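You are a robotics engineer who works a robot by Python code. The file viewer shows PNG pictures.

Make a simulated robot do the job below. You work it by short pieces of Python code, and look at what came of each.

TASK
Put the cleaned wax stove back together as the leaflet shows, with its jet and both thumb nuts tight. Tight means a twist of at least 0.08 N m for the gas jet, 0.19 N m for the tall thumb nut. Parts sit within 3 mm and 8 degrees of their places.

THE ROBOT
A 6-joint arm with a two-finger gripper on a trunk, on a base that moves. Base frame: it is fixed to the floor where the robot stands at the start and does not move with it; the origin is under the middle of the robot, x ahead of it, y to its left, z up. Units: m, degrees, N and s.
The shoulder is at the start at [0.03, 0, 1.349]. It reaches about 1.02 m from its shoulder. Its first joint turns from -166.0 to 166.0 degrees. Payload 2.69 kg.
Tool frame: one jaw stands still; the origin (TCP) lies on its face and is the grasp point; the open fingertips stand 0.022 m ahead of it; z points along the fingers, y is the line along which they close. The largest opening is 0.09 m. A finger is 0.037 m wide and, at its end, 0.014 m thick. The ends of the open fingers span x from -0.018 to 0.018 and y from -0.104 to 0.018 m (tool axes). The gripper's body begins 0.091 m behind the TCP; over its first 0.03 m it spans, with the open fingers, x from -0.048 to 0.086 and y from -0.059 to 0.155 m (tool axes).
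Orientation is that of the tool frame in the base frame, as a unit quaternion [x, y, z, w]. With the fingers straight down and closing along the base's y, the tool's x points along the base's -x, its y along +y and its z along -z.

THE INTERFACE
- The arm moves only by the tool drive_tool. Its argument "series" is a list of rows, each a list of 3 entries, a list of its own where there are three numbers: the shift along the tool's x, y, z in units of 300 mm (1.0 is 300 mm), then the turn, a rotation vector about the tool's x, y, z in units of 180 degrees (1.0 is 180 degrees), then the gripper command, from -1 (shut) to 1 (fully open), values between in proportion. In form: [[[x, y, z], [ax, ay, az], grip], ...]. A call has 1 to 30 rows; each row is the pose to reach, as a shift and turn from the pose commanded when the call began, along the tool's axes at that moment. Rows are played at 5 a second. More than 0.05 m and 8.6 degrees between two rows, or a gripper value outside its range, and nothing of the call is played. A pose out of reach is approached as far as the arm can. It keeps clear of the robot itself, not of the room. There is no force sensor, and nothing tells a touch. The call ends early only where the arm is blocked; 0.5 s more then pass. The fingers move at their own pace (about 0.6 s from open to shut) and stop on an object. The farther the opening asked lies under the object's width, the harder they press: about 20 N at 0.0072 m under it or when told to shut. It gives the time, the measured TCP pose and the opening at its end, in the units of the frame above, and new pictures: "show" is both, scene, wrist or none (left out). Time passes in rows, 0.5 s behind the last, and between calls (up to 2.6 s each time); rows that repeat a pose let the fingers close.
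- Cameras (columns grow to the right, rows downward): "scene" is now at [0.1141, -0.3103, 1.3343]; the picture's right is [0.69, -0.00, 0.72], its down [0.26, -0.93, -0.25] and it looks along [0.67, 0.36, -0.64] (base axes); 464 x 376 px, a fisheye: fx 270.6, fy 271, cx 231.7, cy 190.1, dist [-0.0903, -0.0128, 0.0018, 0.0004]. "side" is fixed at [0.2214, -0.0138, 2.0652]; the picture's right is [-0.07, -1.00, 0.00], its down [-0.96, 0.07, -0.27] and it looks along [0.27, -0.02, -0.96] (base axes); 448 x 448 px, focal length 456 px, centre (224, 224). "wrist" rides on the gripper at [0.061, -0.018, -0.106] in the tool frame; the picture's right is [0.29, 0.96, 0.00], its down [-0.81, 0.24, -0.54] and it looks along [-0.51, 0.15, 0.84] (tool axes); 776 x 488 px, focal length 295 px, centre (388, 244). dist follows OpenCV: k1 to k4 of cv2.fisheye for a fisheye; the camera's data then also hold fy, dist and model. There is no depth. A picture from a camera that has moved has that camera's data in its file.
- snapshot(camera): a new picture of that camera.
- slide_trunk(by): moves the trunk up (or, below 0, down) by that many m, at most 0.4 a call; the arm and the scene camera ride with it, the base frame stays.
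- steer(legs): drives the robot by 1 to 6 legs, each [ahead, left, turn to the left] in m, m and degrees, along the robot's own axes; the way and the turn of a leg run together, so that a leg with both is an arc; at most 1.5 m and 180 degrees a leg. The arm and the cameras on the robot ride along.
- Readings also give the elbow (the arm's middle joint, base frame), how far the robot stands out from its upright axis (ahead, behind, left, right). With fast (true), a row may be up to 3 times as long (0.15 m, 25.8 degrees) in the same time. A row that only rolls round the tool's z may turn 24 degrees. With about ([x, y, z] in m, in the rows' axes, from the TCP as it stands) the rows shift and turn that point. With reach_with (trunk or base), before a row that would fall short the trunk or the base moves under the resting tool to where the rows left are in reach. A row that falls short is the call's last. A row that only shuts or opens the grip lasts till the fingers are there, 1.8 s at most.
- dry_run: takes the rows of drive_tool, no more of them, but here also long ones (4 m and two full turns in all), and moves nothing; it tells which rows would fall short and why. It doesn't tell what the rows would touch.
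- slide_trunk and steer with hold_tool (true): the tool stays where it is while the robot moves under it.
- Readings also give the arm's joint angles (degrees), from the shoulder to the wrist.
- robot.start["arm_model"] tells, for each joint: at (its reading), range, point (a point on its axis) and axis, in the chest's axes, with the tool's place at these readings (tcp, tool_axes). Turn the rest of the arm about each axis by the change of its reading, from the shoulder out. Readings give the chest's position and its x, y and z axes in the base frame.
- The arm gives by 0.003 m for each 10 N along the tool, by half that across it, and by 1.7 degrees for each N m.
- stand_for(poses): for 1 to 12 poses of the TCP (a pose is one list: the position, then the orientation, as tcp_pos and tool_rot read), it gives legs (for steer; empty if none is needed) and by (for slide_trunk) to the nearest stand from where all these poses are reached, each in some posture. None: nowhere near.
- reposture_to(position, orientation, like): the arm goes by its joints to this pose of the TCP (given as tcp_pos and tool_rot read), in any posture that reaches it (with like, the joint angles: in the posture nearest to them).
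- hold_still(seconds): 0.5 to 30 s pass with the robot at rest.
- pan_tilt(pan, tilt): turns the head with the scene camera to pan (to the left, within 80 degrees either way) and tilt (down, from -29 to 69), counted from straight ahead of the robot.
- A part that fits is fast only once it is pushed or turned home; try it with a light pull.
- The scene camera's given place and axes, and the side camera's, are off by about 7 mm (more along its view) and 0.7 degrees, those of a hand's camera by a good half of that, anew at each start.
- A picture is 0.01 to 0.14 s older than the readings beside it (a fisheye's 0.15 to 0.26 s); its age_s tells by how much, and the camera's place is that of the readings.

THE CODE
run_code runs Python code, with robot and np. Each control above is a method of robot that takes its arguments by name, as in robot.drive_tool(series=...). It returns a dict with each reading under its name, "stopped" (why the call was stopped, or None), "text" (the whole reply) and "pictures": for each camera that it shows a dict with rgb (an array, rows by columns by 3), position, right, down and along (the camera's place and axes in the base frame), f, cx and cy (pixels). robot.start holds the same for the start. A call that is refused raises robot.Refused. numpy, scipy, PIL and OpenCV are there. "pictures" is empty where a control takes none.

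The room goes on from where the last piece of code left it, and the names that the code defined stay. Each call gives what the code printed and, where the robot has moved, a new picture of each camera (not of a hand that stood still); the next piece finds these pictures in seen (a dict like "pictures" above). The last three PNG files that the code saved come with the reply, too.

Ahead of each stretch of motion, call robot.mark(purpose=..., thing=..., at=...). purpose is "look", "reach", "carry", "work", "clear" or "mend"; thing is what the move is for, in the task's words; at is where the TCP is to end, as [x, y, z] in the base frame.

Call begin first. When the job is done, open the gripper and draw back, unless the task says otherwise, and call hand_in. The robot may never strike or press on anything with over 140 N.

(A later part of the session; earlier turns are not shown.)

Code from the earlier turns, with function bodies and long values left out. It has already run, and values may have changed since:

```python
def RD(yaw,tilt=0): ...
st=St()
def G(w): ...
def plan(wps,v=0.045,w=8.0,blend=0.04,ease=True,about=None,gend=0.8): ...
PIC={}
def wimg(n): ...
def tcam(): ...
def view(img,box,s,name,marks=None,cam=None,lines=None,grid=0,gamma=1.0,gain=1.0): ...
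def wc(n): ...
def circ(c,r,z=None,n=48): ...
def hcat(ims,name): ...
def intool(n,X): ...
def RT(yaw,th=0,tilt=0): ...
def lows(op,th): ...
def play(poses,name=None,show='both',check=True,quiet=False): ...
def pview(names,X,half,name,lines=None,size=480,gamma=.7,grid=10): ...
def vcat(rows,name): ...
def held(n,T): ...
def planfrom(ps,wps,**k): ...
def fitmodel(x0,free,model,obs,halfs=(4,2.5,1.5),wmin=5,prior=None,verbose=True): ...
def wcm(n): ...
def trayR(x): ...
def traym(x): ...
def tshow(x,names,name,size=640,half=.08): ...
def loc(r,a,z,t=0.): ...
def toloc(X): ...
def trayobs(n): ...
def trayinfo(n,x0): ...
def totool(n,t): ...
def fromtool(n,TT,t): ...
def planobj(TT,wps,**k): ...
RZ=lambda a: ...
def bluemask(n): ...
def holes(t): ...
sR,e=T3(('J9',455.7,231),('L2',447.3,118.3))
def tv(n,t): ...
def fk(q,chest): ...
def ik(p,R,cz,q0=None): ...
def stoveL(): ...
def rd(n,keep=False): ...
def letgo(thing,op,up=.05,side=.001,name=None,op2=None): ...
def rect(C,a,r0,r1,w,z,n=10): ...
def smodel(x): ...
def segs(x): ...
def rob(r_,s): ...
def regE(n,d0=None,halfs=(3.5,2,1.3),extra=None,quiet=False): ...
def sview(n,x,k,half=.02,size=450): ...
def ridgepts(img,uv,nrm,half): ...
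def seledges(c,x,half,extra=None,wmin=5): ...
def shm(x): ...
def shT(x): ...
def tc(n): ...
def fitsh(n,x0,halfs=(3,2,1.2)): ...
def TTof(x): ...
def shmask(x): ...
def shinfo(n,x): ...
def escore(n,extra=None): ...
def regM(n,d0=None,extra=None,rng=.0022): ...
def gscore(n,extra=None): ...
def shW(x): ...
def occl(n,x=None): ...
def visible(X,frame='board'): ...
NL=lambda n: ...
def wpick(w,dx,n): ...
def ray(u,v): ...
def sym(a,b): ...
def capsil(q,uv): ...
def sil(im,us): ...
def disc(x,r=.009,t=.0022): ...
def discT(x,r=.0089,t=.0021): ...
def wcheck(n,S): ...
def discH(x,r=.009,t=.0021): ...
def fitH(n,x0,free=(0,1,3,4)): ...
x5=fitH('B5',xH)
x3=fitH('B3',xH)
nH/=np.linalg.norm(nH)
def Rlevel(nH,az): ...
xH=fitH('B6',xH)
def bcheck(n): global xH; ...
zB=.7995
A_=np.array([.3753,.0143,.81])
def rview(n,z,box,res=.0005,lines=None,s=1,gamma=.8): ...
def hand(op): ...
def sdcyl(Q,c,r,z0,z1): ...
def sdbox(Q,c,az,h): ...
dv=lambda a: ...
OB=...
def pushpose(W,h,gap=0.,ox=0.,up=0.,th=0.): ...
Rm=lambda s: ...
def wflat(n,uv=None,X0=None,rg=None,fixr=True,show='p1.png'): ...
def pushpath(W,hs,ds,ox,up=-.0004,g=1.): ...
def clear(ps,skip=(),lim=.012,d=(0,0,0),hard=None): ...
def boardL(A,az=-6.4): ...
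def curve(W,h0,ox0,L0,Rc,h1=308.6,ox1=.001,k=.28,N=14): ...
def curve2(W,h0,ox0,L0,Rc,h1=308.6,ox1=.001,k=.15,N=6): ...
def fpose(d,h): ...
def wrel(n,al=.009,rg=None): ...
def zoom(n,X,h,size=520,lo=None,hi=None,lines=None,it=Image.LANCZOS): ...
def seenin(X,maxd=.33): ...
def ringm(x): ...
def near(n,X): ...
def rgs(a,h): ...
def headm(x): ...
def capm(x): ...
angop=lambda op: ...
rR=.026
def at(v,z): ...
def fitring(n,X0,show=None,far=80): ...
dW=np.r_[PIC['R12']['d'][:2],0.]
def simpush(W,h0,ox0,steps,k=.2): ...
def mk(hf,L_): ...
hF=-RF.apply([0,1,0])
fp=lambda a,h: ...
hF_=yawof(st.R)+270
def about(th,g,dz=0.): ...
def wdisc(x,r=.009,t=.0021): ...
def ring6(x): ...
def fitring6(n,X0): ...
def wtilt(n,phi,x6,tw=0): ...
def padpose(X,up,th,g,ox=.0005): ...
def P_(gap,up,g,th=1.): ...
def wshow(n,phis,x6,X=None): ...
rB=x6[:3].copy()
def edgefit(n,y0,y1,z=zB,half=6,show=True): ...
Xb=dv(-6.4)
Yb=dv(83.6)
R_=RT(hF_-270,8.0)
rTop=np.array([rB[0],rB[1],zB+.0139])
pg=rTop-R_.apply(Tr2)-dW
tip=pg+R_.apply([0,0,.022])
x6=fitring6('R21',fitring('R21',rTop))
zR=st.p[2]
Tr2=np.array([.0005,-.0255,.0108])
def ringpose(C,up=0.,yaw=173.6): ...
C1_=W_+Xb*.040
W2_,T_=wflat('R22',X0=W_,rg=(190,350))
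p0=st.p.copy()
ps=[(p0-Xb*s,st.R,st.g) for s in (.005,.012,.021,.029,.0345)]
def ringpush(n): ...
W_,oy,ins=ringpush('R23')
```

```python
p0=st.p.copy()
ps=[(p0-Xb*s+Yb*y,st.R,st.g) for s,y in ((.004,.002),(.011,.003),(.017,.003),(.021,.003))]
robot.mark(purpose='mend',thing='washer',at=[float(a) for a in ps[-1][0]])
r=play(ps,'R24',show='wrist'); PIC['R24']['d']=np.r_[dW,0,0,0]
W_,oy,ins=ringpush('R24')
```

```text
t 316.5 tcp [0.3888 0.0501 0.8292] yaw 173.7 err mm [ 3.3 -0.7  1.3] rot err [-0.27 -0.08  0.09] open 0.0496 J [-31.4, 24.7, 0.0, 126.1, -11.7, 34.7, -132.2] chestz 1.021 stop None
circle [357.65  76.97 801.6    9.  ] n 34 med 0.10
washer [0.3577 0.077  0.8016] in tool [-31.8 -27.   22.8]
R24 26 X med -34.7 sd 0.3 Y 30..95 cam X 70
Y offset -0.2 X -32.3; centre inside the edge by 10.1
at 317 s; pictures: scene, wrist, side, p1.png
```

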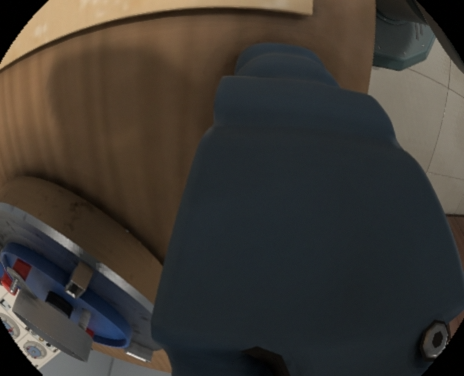

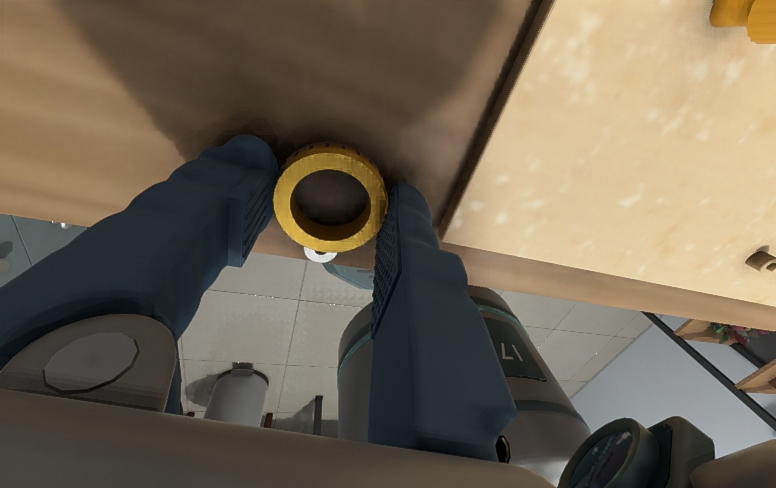

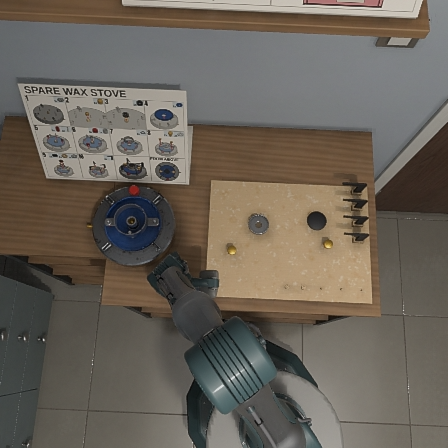

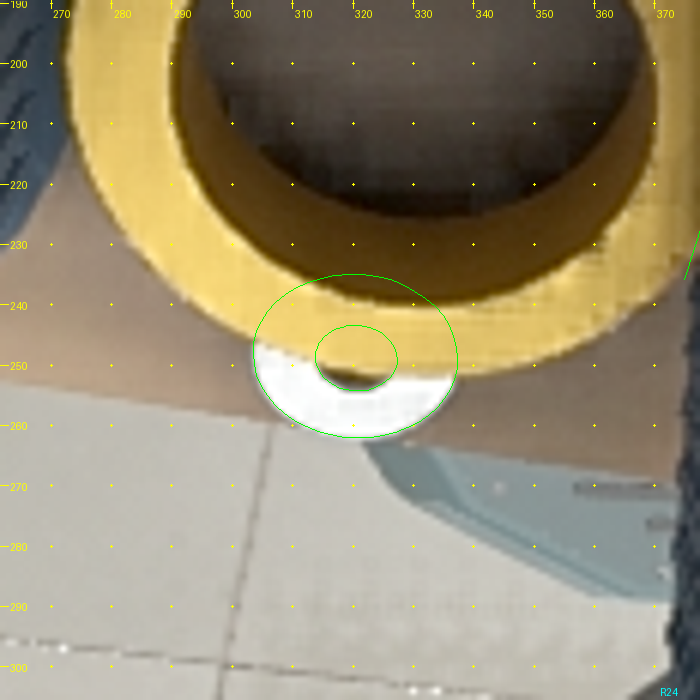

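```python
p0=st.p.copy()
ps=[(p0-Xb*s+[0,0,z],st.R,st.g) for s,z in ((.0008,-.0006),(.0025,-.0008),(.004,-.0008))]
robot.mark(purpose='mend',thing='washer',at=[float(a) for a in ps[-1][0]])
r=play(ps,'R25',show='wrist'); PIC['R25']['d']=np.r_[dW,0,0,0]
W_,oy,ins=ringpush('R25')
```

```text
t 317.5 tcp [0.3855 0.0512 0.8282] yaw 173.7 err mm [ 3.9 -0.   1.1] rot err [-0.27 -0.08  0.09] open 0.0496 J [-31.7, 24.5, 0.0, 126.8, -11.6, 34.1, -131.9] chestz 1.021 stop None
circle [352.85  77.4  801.6    9.  ] n 34 med 0.10
washer [0.3528 0.0774 0.8016] in tool [-32.6 -26.8  22. ]
R25 25 X med -34.3 sd 0.3 Y 30..92 cam X 66
Y offset -0.3 X -33.1; centre inside the edge by 5.0
at 317 s; pictures: scene, wrist, side, p1.png
```

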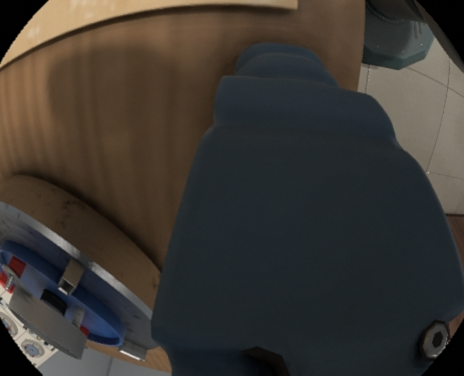

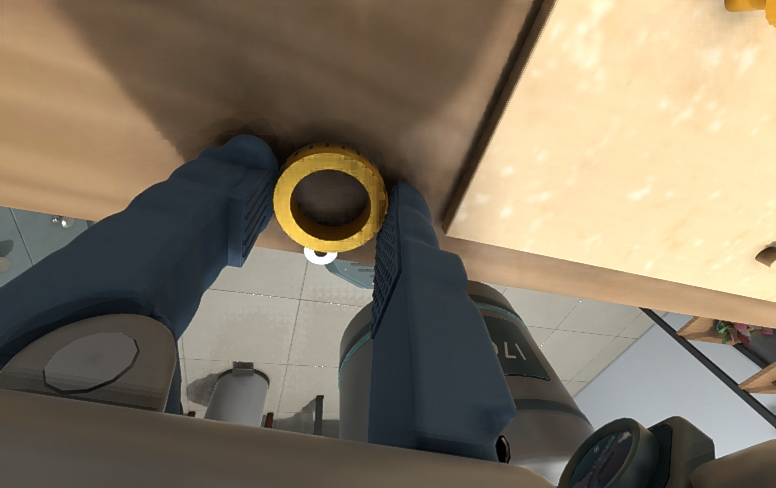

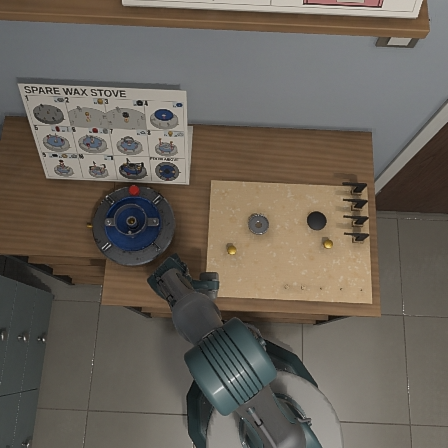

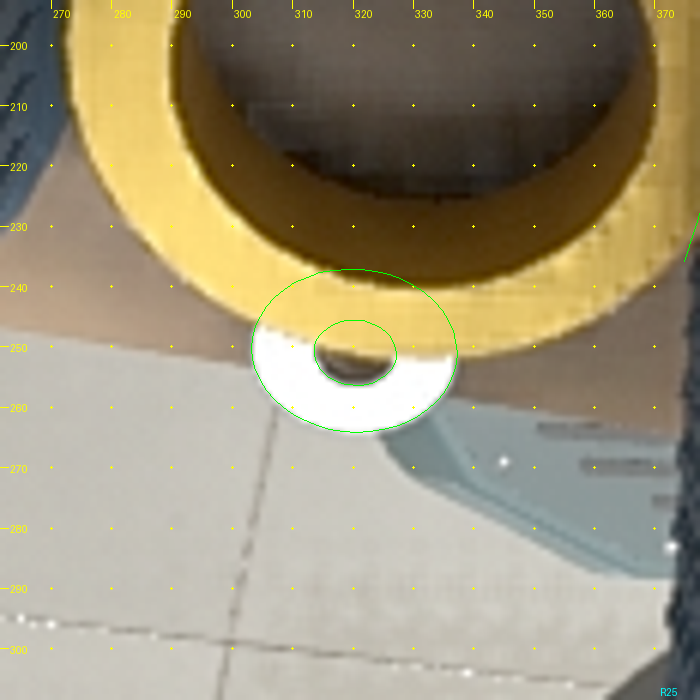

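```python
rB=held('R25',Tr2); rB[2]=zB+.0139; OB['ring']=('c',rB,rR,.79,rB[2])
OB['bench']=('b',A_+Xb*(-.035+.3)+[0,0,zB-A_[2]-.02],-6.4,np.array([.3,.7,.02])); OB['washer']=('c',W_,.009,zB,zB+.0021)
hF_=353.6; hF=Xb.copy(); ax=np.cross(hF,[0,0,1.])
thE=-8.
def edgepose(gap,up,th=thE,g=G(.085)):
    "pad's lower edge gap outside the washer's rim, up over the bench"
    R=RT(83.6,th); X=W_-Xb*(.009+gap); return (np.array([X[0],X[1],zB+up])-R.apply([0,-.0004,.022])-dW,R,g)
s_=-Yb*.0015; pe=edgepose(.007,.004)
ps=[(st.p+s_*.3,st.R,G(.06)),(st.p+s_+[0,0,.001],st.R,G(.066))]
ps=planfrom(ps,[(st.p+s_*2+[0,0,.024],RT(170,6),G(.075),.012),(pe[0]+[0,-.003,.022],RT(92,-7),G(.085)),pe+(.012,)],blend=.006)
clear(ps[1:],d=dW,hard=.0005,skip=('bench',)); clear(ps[3:],d=dW)
robot.mark(purpose='mend',thing='washer',at=[float(a) for a in pe[0]])
r=play(ps,'R26',show='wrist'); PIC['R26']['d']=np.r_[dW,0,0,0]
W2_,T_=wflat('R26',X0=W_); x6=fitring6('R26',fitring('R26',rB)); Xe=edgefit('R26',.03,.13)
print('Y offset %.1f X %.1f; centre inside the edge by %.1f'%((W2_-x6[:3])@Yb*1e3,(W2_-x6[:3])@Xb*1e3,((W2_-A_)@Xb-Xe)*1e3))
```

```text
16 rows; fix-ring 0.8@0, fix-washer 6.3@15, mov-ring 11.7@0
14 rows; fix-washer 6.3@13, fix-ring 9.4@0, fix-bench 10.1@13
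t 321.5 tcp [0.3363 0.079  0.825 ] yaw 83.5 err mm [ 3.9 -1.3 -0.2] rot err [-0.2  -0.11 -0.12] open 0.0843 J [-39.1, 18.8, 0.0, 138.4, -19.7, 18.1, -25.7] chestz 1.021 stop None
circle [353.12  76.13 801.6    9.  ] n 72 med 0.22
washer [0.3531 0.0761 0.8016] in tool [  1.2 -16.4  26.2]
fit n 121 med 0.10
fit n 181 med 0.10
R26 ring [0.3868 0.073  0.8133] tilt [0.3 0. ] in tool [  0.6 -51.5  19.2]
R26 40 X med -36.1 sd 0.1 Y 12..113 cam X -47
Y offset -0.7 X -33.8; centre inside the edge by 7.1
at 322 s; pictures: scene, wrist, side, p1.png
```

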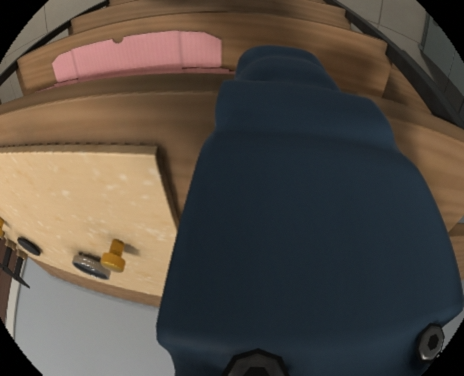

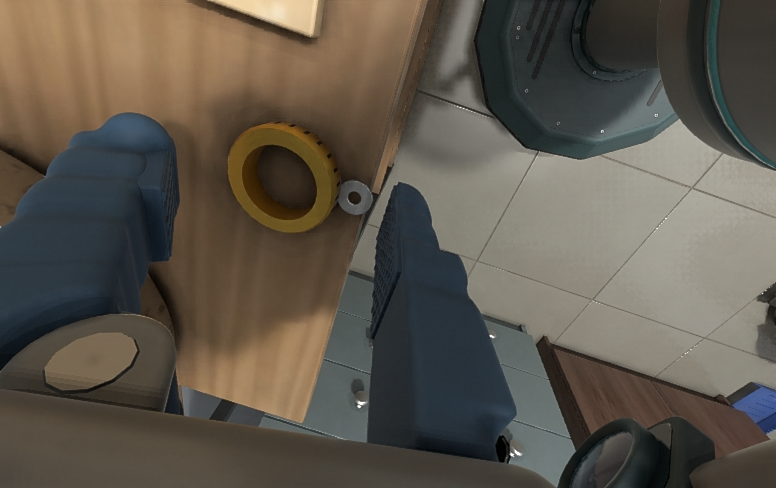

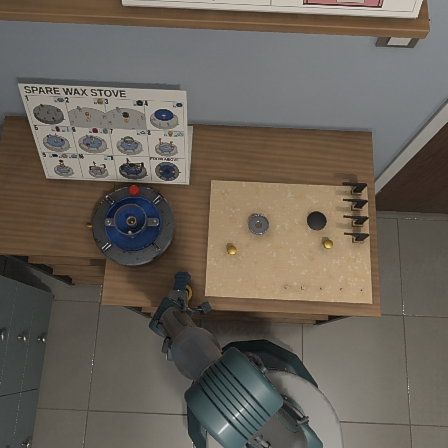

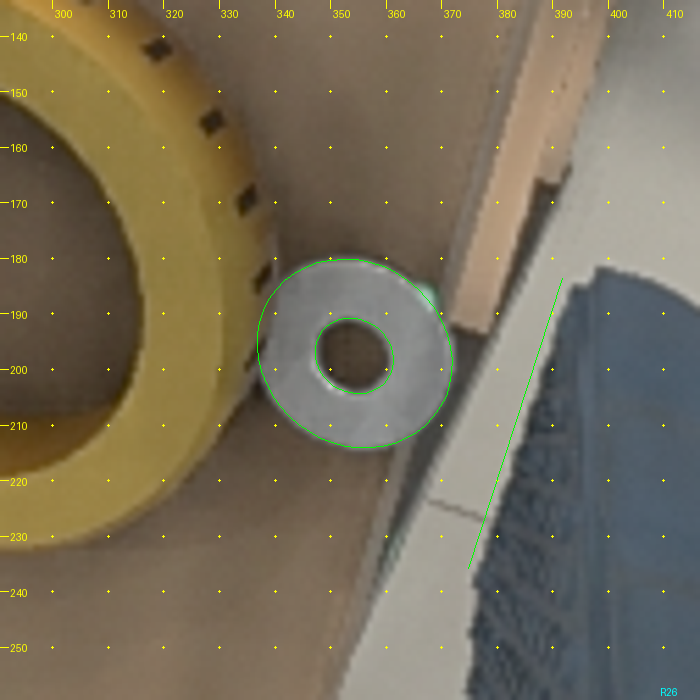

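```python
W_=W2_.copy()
def ramppose(gap,up,th,g=None):
    "gap measured at the bench's level"
    return edgepose(gap+up*np.tan(np.radians(-th)),up,th,st.g if g is None else g)
ps=[ramppose(.006,0.,-12),ramppose(.004,-.004,-15),ramppose(.002,-.0055,-15)]
clear(ps,d=dW,hard=.002)
robot.mark(purpose='mend',thing='washer',at=[float(a) for a in ps[-1][0]])
r=play(ps,'R27',show='wrist'); PIC['R27']['d']=np.r_[dW,0,0,0]
W2_,T_=wflat('R27',X0=W_); x6=fitring6('R27',fitring('R27',rB))
tip=held('R27',[0,-.0004,.022]); print('tip z',(tip[2]-zB)*1e3,'gap at bench level',((W2_-tip)@Xb-.009+(zB-tip[2])*np.tan(np.radians(15)))*1e3)
```

```text
3 rows; fix-washer 1.6@2, fix-bench 2.6@2
Traceback (most recent call last):
  File "code216", line 6, in <module>
    clear(ps,d=dW,hard=.002)
    ~~~~~^^^^^^^^^^^^^^^^^^^
  File "code179", line 9, in clear
    if hard is not None and vals and min(vals)<hard*1e3: raise RuntimeError('too close')
                                                         ^^^^^^^^^^^^^^^^^^^^^^^^^^^^^^^
RuntimeError: too close
at 322 s; pictures: none, as the robot has not moved
```

```python
ps=[ramppose(.006,0.,-12),ramppose(.004,-.004,-15),ramppose(.0023,-.0055,-15)]
clear(ps,d=dW,hard=.0015)
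robot.mark(purpose='mend',thing='washer',at=[float(a) for a in ps[-1][0]])
r=play(ps,'R27',show='wrist'); PIC['R27']['d']=np.r_[dW,0,0,0]
W2_,T_=wflat('R27',X0=W_); x6=fitring6('R27',fitring('R27',rB))
tip=held('R27',[0,-.0004,.022]); print('tip z',(tip[2]-zB)*1e3,'gap at bench level',((W2_-tip)@Xb-.009+(zB-tip[2])*np.tan(np.radians(15)))*1e3)
```

```text
3 rows; fix-washer 1.8@2, fix-bench 2.9@2
t 322.5 tcp [0.3399 0.0767 0.8159] yaw 83.5 err mm [ 3.7 -1.9  0.8] rot err [-0.04 -0.05 -0.15] open 0.0843 J [-41.8, 20.0, 0.0, 141.5, -53.9, 14.0, 10.4] chestz 1.021 stop None
circle [353.24  76.63 801.6    9.  ] n 72 med 0.21
washer [0.3532 0.0766 0.8016] in tool [ -0.5 -11.9  17.2]
fit n 122 med 0.23
fit n 182 med 0.11
R27 ring [0.3867 0.0733 0.8141] tilt [ 0. -0.] in tool [ -0.9 -47.6  13.8]
tip z -5.499999999999949 gap at bench level 2.367721782196422
at 323 s; pictures: scene, wrist, side, p1.png
```

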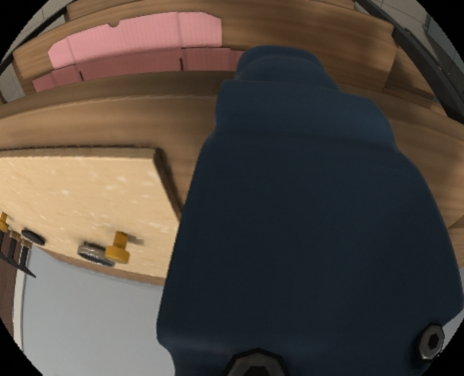

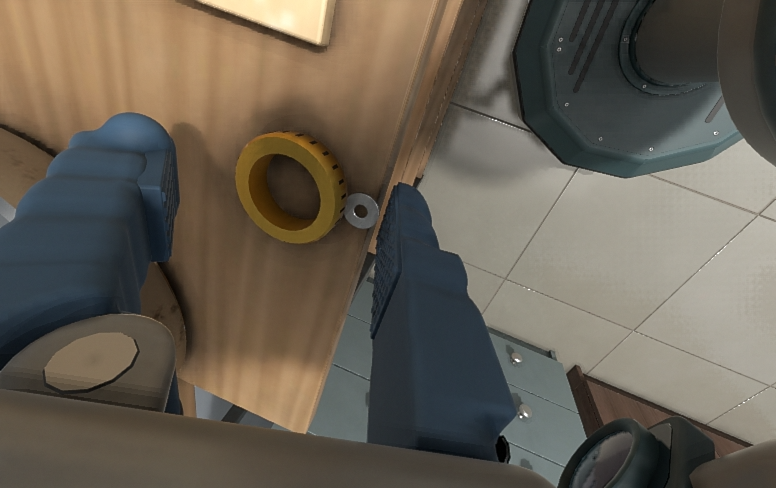

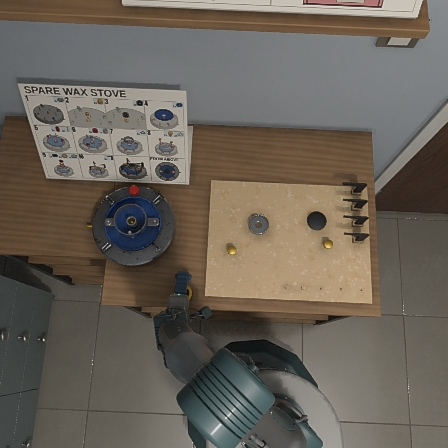

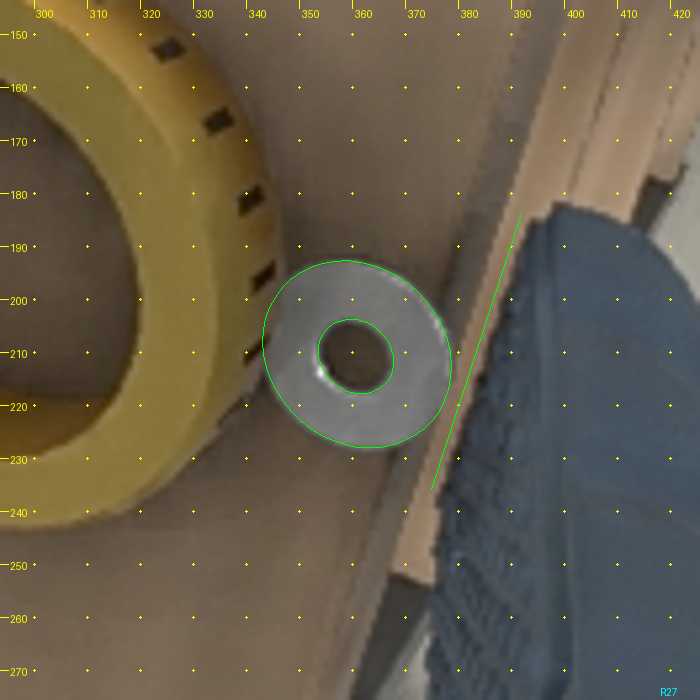

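```python
pF0=st.p.copy(); RF=st.R
ps=[(pF0+Xb*a*1e-3+[0,0,h*1e-3],RF,st.g) for a,h in ((2.6,0),(3.3,1.2),(3.8,3.4),(4.3,6.2),(6.2,8.4),(9,10))]
robot.mark(purpose='mend',thing='washer',at=[float(a) for a in ps[-1][0]])
r=play(ps,'R28',show='wrist'); PIC['R28']['d']=np.r_[dW,0,0,0]
x6=fitring6('R28',fitring('R28',x6[:3]+Xb*.003)); tip=held('R28',[0,-.0004,.022]); print('tip to ring centre',(x6[:3]-tip)@Xb*1e3)
wshow('R28',(35,50),x6)
```

```text
t 324.2 tcp [0.3491 0.0774 0.8255] yaw 83.5 err mm [ 3.9 -0.2  0.4] rot err [-0.04 -0.05 -0.15] open 0.0843 J [-40.7, 18.7, 0.0, 140.5, -47.1, 15.2, 2.4] chestz 1.021 stop None
fit n 122 med 0.16
fit n 183 med 0.10
R28 ring [0.39   0.073  0.8133] tilt [0. 0.] in tool [ -1.  -39.4  22.8]
tip to ring centre 37.85779914421542
at 324 s; pictures: scene, wrist, side, p1.png
```

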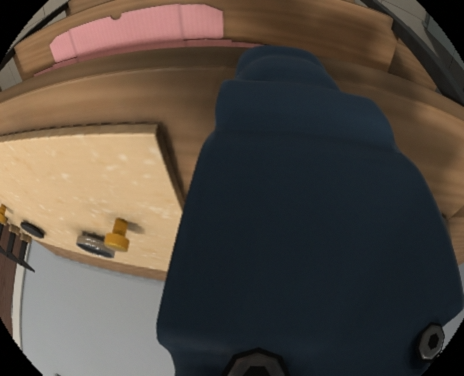

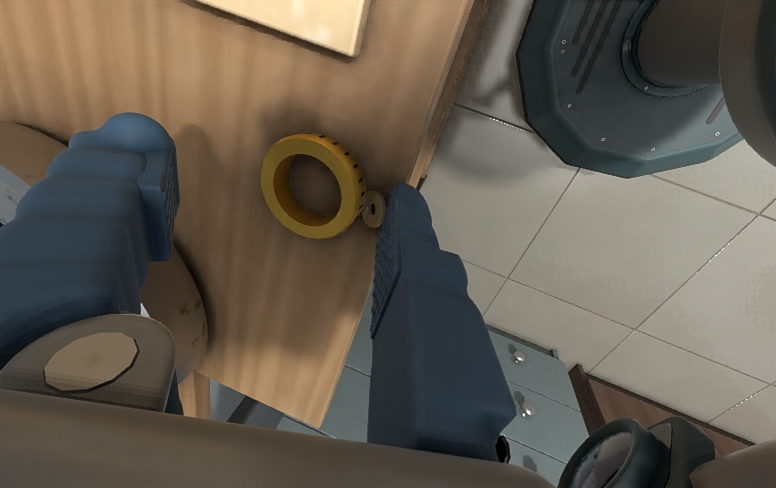

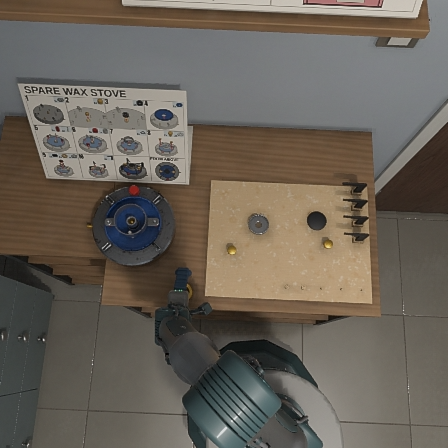

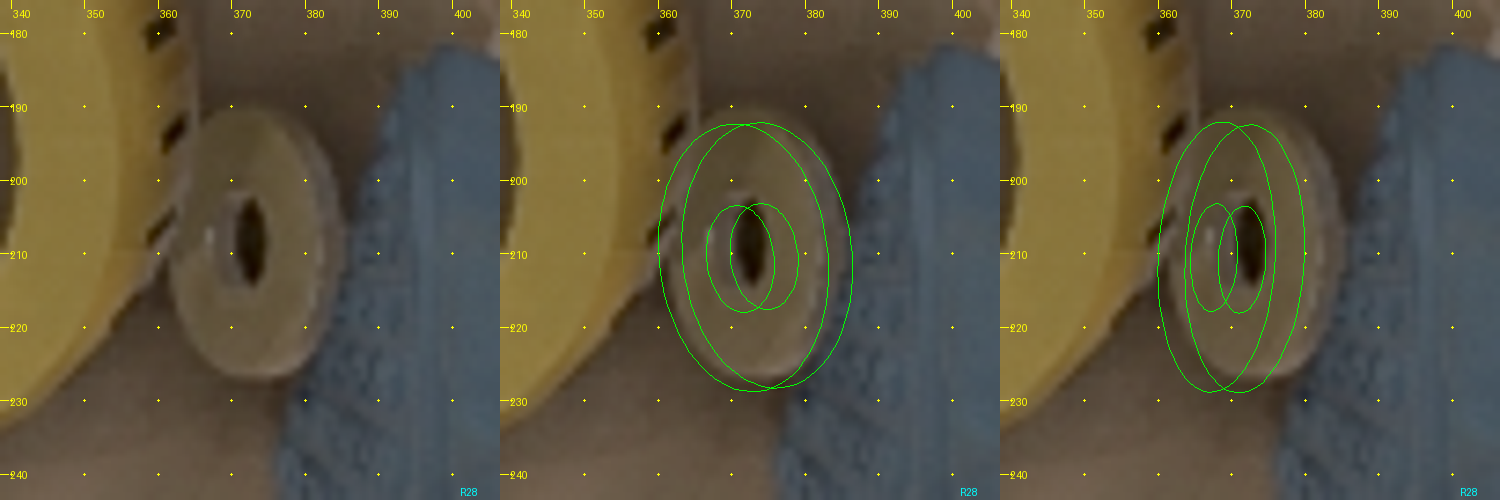

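```python
tip0=st.p+st.R.apply([0,-.0004,.022])
def tp_(a,th,h=0.,g=None):
    R=RT(83.6,th); return (tip0+Xb*a*1e-3+[0,0,h*1e-3]-R.apply([0,-.0004,.022]),R,st.g if g is None else g)
ps=[tp_(*q) for q in ((2.5,-14,.5),(5,-11,.5),(7.2,-7.5,.5),(9,-4,.3),(10.8,-1,0),(13.5,1,0))]
robot.mark(purpose='mend',thing='washer',at=[float(a) for a in ps[-1][0]])
r=play(ps,'R29',show='wrist'); PIC['R29']['d']=np.r_[dW,0,0,0]
x6=fitring6('R29',fitring('R29',x6[:3]+Xb*.003)); tip=held('R29',[0,-.0004,.022]); print('tip to ring centre',(x6[:3]-tip)@Xb*1e3)
wshow('R29',(80,90),x6)
```

```text
t 325.9 tcp [0.3675 0.074  0.8266] yaw 83.4 err mm [ 2.9 -1.5  0.6] rot err [-0.22 -0.01 -0.17] open 0.0843 J [-31.8, 22.6, 0.0, 129.9, 0.9, 28.3, -52.3] chestz 1.0209 stop None
fit n 121 med 0.18
fit n 177 med 0.11
R29 ring [0.3938 0.0727 0.8124] tilt [ 0.4 -0.3] in tool [ -1.1 -28.4  13.1]
tip to ring centre 28.136416540345913
at 326 s; pictures: scene, wrist, side, p1.png
```

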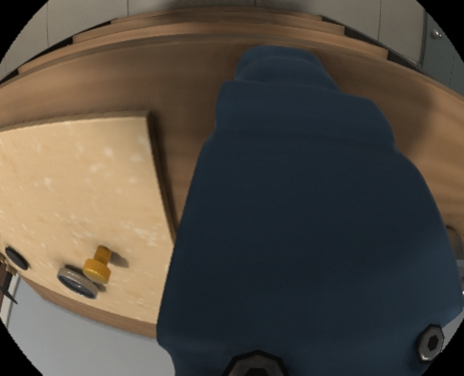

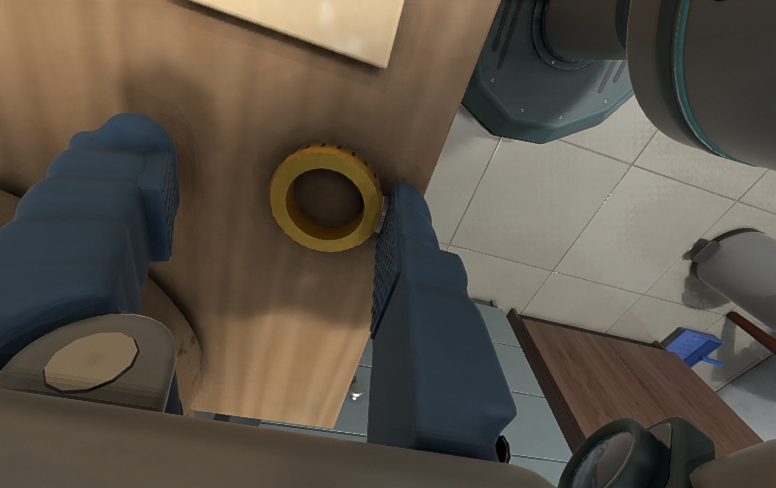

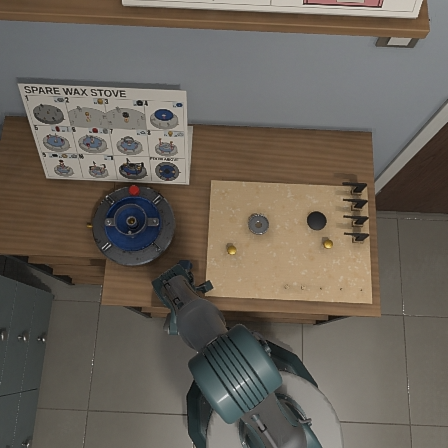

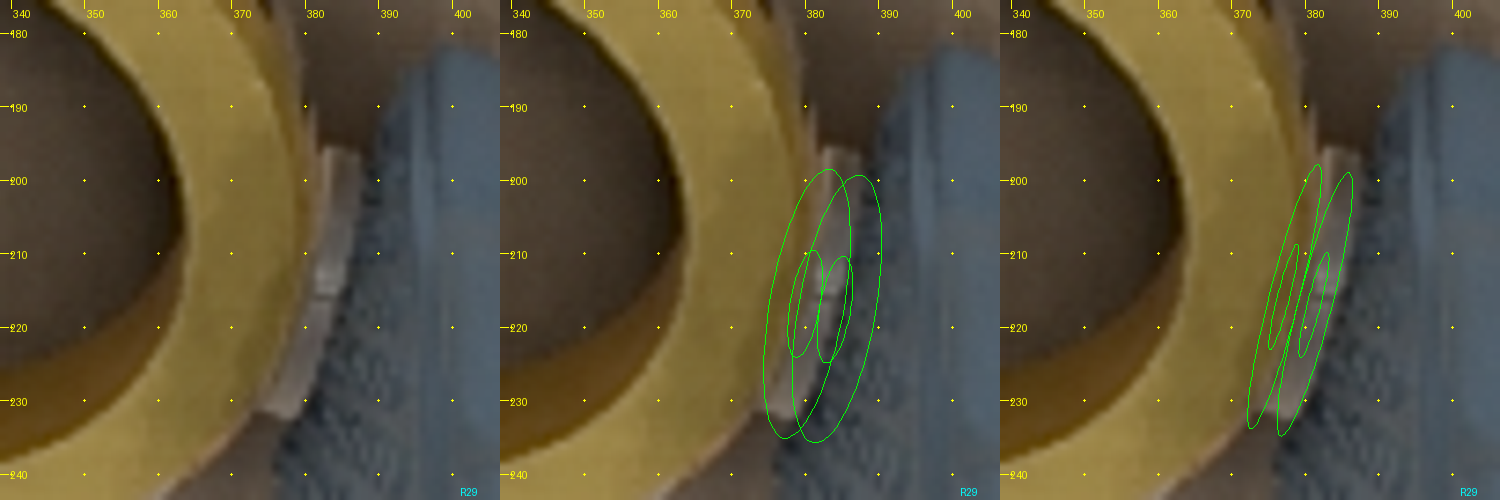

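```python
ps=[tp_(*q) for q in ((16,1.5,0),(22,2,0),(29,2,0),(33.5,2,0),(35,2,0),(35,2,0),(34,2,0),(31,2,1))]
robot.mark(purpose='mend',thing='washer',at=[float(a) for a in ps[-1][0]])
r=play(ps,'R30',show='wrist'); PIC['R30']['d']=np.r_[dW,0,0,0]
x6=fitring6('R30',fitring('R30',x6[:3]+Xb*.0215)); tip=held('R30',[0,-.0004,.022]); print('tip to ring centre',(x6[:3]-tip)@Xb*1e3)
wshow('R30',(85,92),x6)
```

```text
t 328.0 tcp [0.3863 0.0732 0.8274] yaw 83.5 err mm [ 3.9 -0.3  0.4] rot err [-0.29 -0.2  -0.08] open 0.0843 J [-30.1, 24.1, 0.0, 127.0, 1.5, 30.4, -54.7] chestz 1.0209 stop None
fit n 120 med 0.25
fit n 178 med 0.12
R30 ring [0.4149 0.0706 0.8133] tilt [0.5 0.3] in tool [ -1.4 -31.9  12.6]
tip to ring centre 31.821513602901238
at 328 s; pictures: scene, wrist, side, p1.png
```

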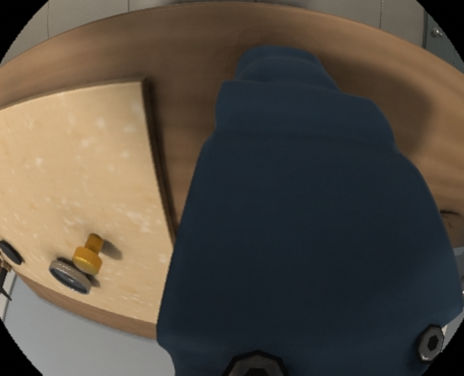

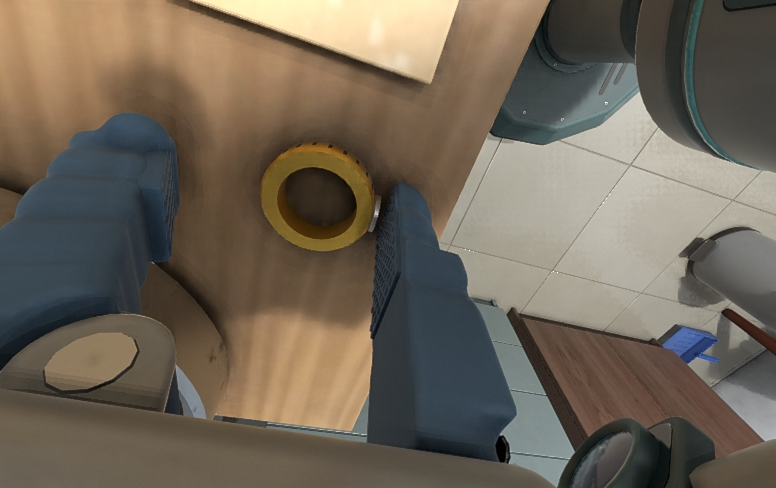

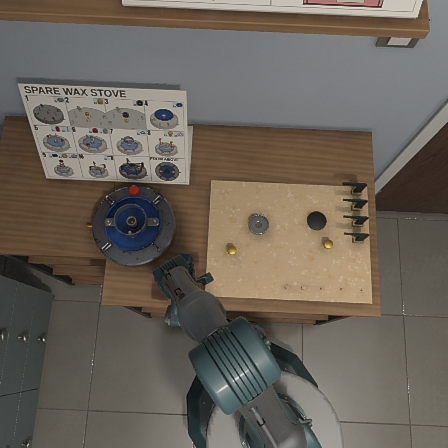

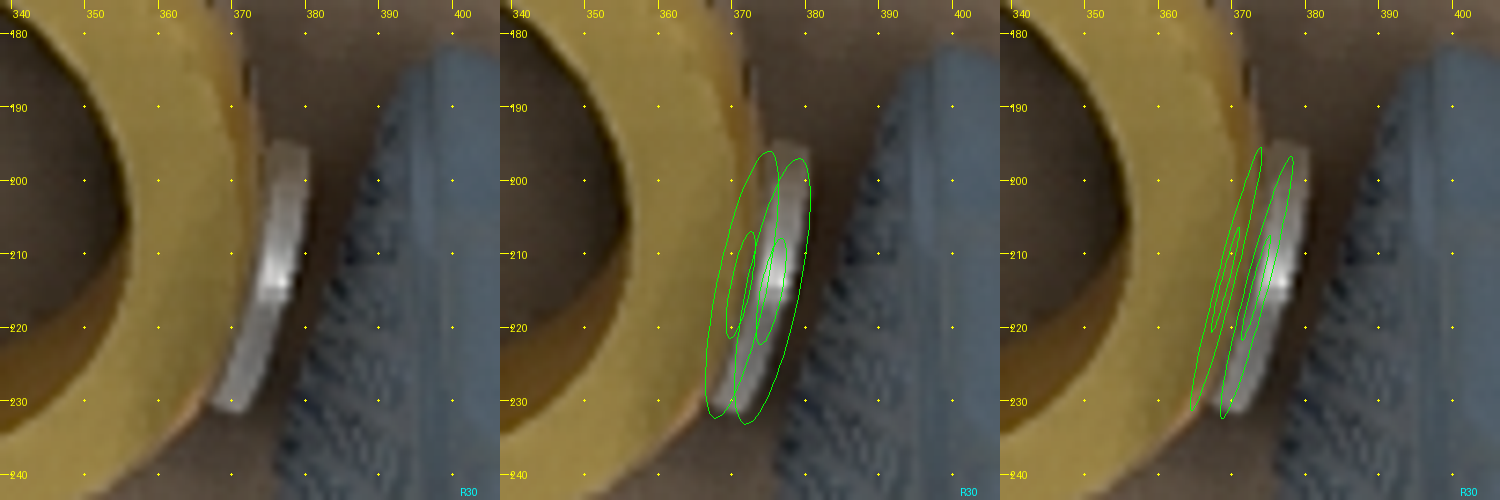

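```python
print('nH',nH,'x3',np.round(x3[:3]*1e3,2),np.degrees(x3[3:]*10),'x5',np.round(x5[:3]*1e3,2),np.degrees(x5[3:]*10),'xH',np.round(xH[:3]*1e3,2),np.degrees(xH[3:]*10))
rows_=[]
for lines_on in (0,1):
    ims=[]
    for n in ('B6','B7','B8','B11'):
        c=wc(n); L_=[circ(sR,.0023),circ(sR,.003,z=.8825),circ(sR,.003,z=.8712)] if lines_on else None
        ims.append(view(c['rgb'],(325,190,395,260),5.6,None,cam=c,lines=L_,grid=10,gamma=.7))
        if not lines_on: print(n,'stud tip in tool',np.round(intool(n,sR)*1e3,1))
    rows_.append(ims)
vcat(rows_,'p1.png')
```

```text
nH [ 0.9664 -0.06   -0.2501] x3 [-7.21 -9.64 12.55] [-7.3551 14.5667] x5 [-7.1  -9.34 12.55] [-7.3983 14.1575] xH [-7.53 -8.99 12.55] [ 4.6086 16.3364]
B6 stud tip in tool [-13.8 -11.7  18.9]
B7 stud tip in tool [-10.4  -9.1  13.4]
B8 stud tip in tool [ -7.1 -10.   12.4]
B11 stud tip in tool [ -5.4 -10.4  12.5]
at 328 s; pictures: p1.png
```

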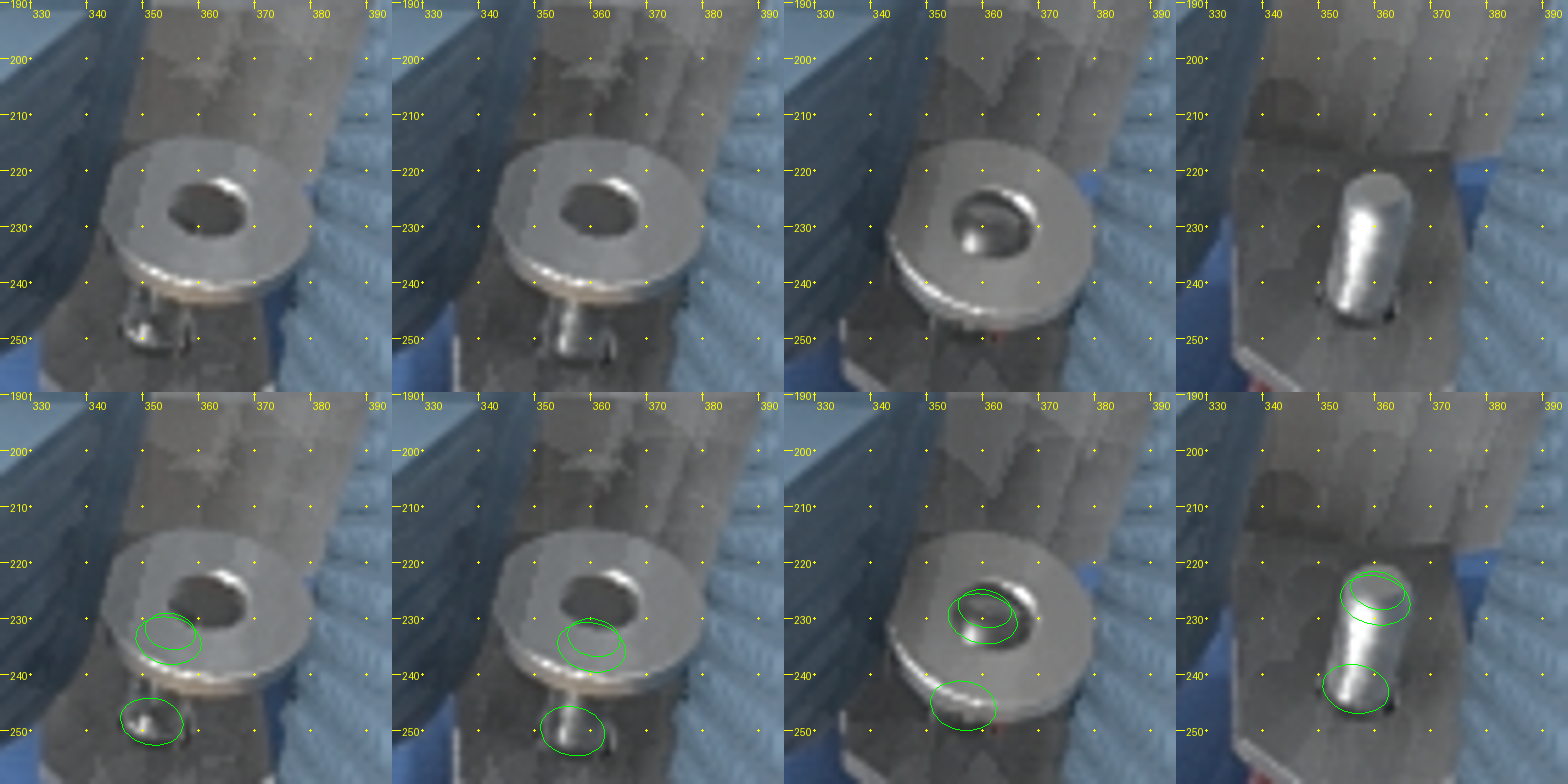

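```python
def fitH5(n,x0,rg=((20,150),(205,335)),show=False):
    c=tc(n); c['fm']=None
    x=fitmodel(x0,range(5),discH,[(c,'u',rg[0]),(c,'d',rg[1]),(c,'h',(170,370)),(c,'u',(-25,20)),(c,'u',(160,195))],halfs=(2.5,1.5,1.2,1.2),wmin=2,verbose=False)
    print(n,np.round(x[:3]*1e3,2),'roll %.1f pitch %.1f'%tuple(np.degrees(x[3:]*10))); return x
ims=[]
for n,x0 in (('B4',x5),('B5',x5),('B6',x5),('B7',x5),('B8',xH),('B8',np.r_[-.008,-.0095,.0115,-.012,.047]),('B9',np.r_[-.008,-.0095,.0115,-.005,.045])):
    x=fitH5(n,x0); M=discH(x)
    ims.append(view(wimg(n),(335,205,390,260),7,None,cam=tcam(),lines=[M['u'],M['d'],M['h']],gamma=.7))
vcat([ims[:4],ims[4:]+[view(wimg('B9'),(335,205,390,260),7,None,gamma=.7)]],'p1.png')
```

```text
B4 [-6.74 -9.45 11.89] roll -7.0 pitch 14.1
B5 [-6.83 -9.41 12.06] roll -6.9 pitch 14.0
B6 [-6.91 -9.55 12.23] roll -6.2 pitch 14.3
B7 [-7.04 -9.55 12.49] roll -6.6 pitch 14.7
B8 [-8.67 -9.13 12.9 ] roll -0.3 pitch 25.7
B8 [-8.62 -9.15 12.79] roll -0.2 pitch 25.8
B9 [-8.59 -9.15 12.75] roll -0.4 pitch 25.7
at 328 s; pictures: p1.png
```

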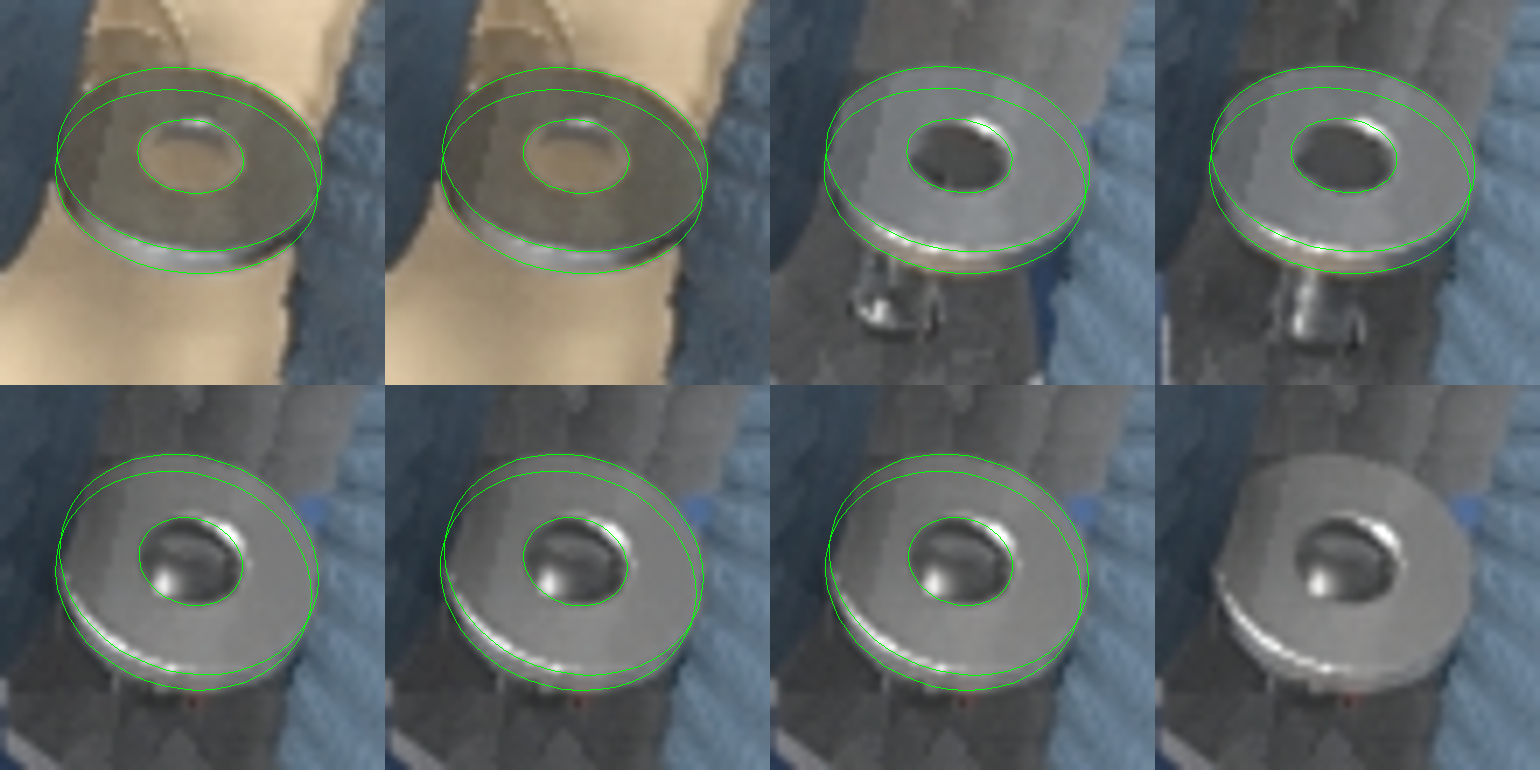

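```python
def stand(x):
    "washer on its rim: centre, azimuth/10 of its outer normal, lean/10"
    return disc(x,r=.009,t=.0021)
Ws=np.r_[(x6[:3]-Xb*.0270-Yb*.0008)[:2],zB+.009]
xS=np.r_[Ws,np.radians(173.6)/10,0.]
c=wc('R30'); M=stand(xS)
# silhouette check of the standing washer
view(c['rgb'],(355,185,395,240),12,'p2.png',cam=c,lines=[M['f'],M['b']],gamma=.7)
def rimpose(W,xw,gap,up,yaw=-6.4,th=8.0,g=.025):
    R=RT(yaw,th); tip=np.array([W[0],W[1],zB+up])+RD(yaw).apply([0,.009+gap+.0089*np.tan(np.radians(th)),0])
    return (tip-R.apply([xw,-.0006,.022])-dW,R,G(g))
OB['ring']=('c',x6[:3],rR,.79,zB+.0139); OB['washer']=('b',Ws,-6.4,np.array([.0011,.009,.009]))
ph=rimpose(Ws,-.0175,.003,.021)
ps=plan([(st.p-Xb*.003+[0,0,.012],st.R,None,.01),(st.p-Xb*.006+[0,.002,.026],RT(76,3),G(.07)),(ph[0]+[0,0,.009],RT(0,7.5),G(.026)),ph+(.01,)],blend=.005)
clear(ps,d=dW,hard=.002,lim=.009)
robot.mark(purpose='mend',thing='washer',at=[float(a) for a in ph[0]])
r=play(ps,'R31',show='wrist'); PIC['R31']['d']=np.r_[dW,0,0,0]
x6=fitring6('R31',fitring('R31',x6[:3]))
pview(['R31'],Ws,.018,'p1.png',size=800,lines=list(stand(xS).values()))
```

```text
14 rows; fix-washer 4.3@0, fix-ring 6.4@0
t 331.5 tcp [0.3751 0.0846 0.8415] yaw -6.6 err mm [ 4.4 -1.7 -0.9] rot err [-0.42  0.02 -0.15] open 0.0256 J [-29.3, 19.9, 0.0, 131.6, 15.2, 24.6, 22.3] chestz 1.0209 stop None
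fit n 111 med 0.17
fit n 158 med 0.10
R31 ring [0.4141 0.0694 0.8141] tilt [-0.2 -0.1] in tool [-43.8 -15.1  26.4]
at 332 s; pictures: scene, wrist, side, p2.png, p1.png
```

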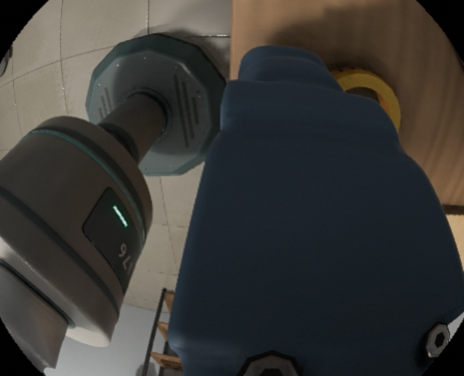

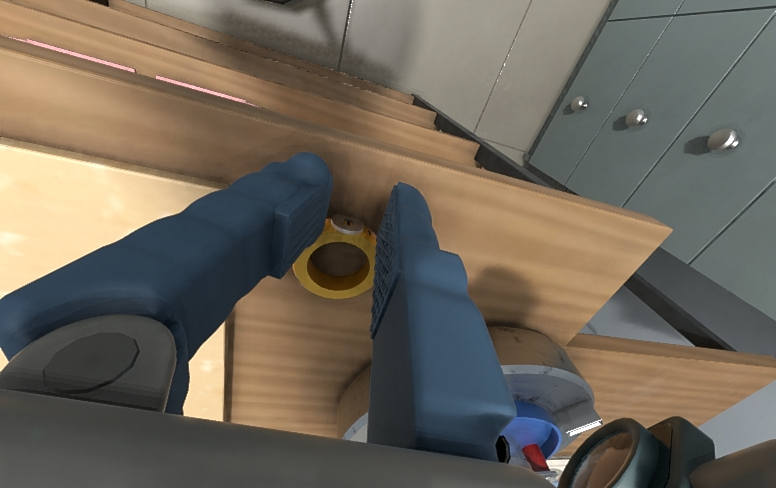

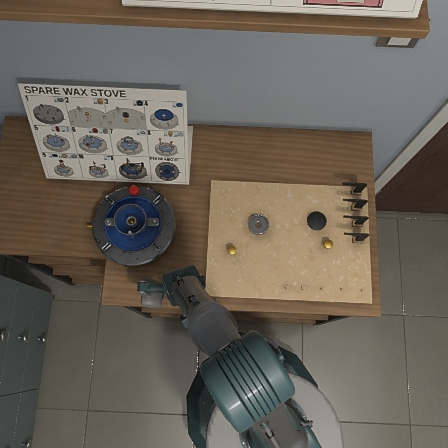

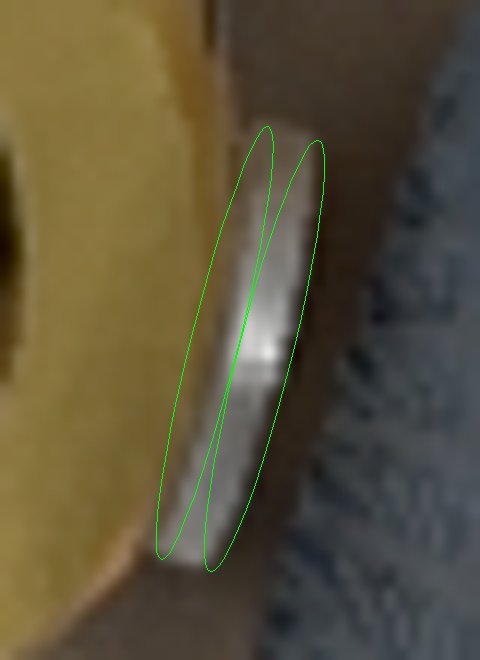

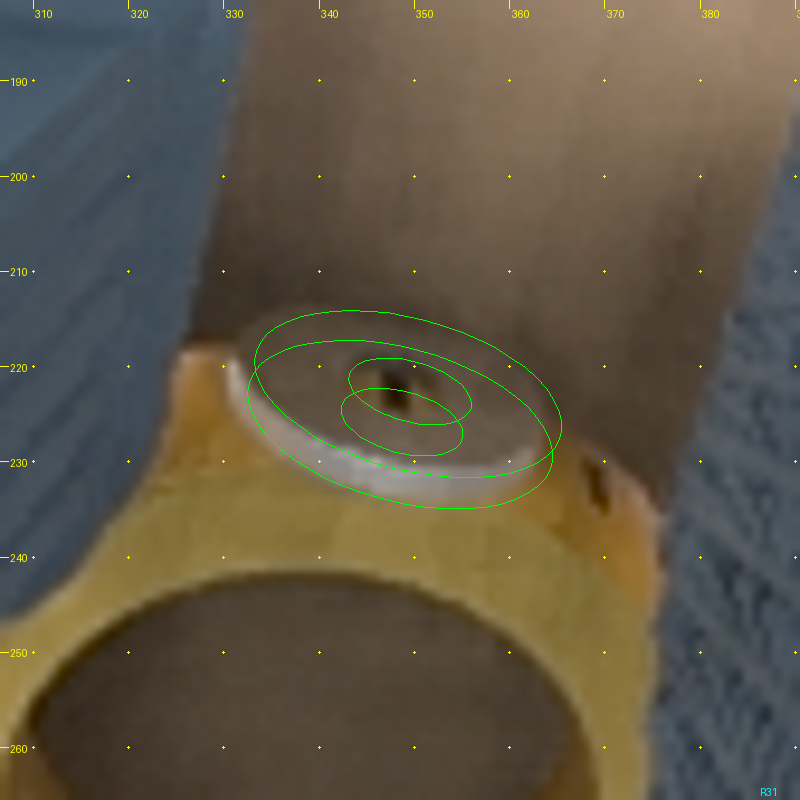

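```python
def fitS(n,x0,free=(0,1,3),half=(2.5,1.5,1.2)):
    c=wcm(n); x=fitmodel(x0,free,stand,[(c,'f',(195,320)),(c,'b',(165,345))],halfs=half,wmin=2.5)
    print(n,np.round(x[:3],4),'az %.1f lean %.1f'%tuple(np.degrees(x[3:]*10)),'in tool',np.round(intool(n,x[:3])*1e3,1)); return x
x=xS.copy(); x[:3]+=-Yb*.0011-Xb*.0002; xS=fitS('R31',x)
im1=pview(['R31'],xS[:3],.016,None,size=600,lines=list(stand(xS).values()))
hcat(im1+pview(['R31'],xS[:3],.016,None,size=600),'p1.png')
print('ring-washer',(x6[:3]-xS[:3])@np.c_[Xb,Yb]*1e3)
```

```text
fit n 34 med 0.09
R31 [0.3874 0.0718 0.8085] az 173.8 lean 0.0 in tool [-17.1 -16.4  31.9]
ring-washer [26.7254  0.5383]
at 332 s; pictures: p1.png
```

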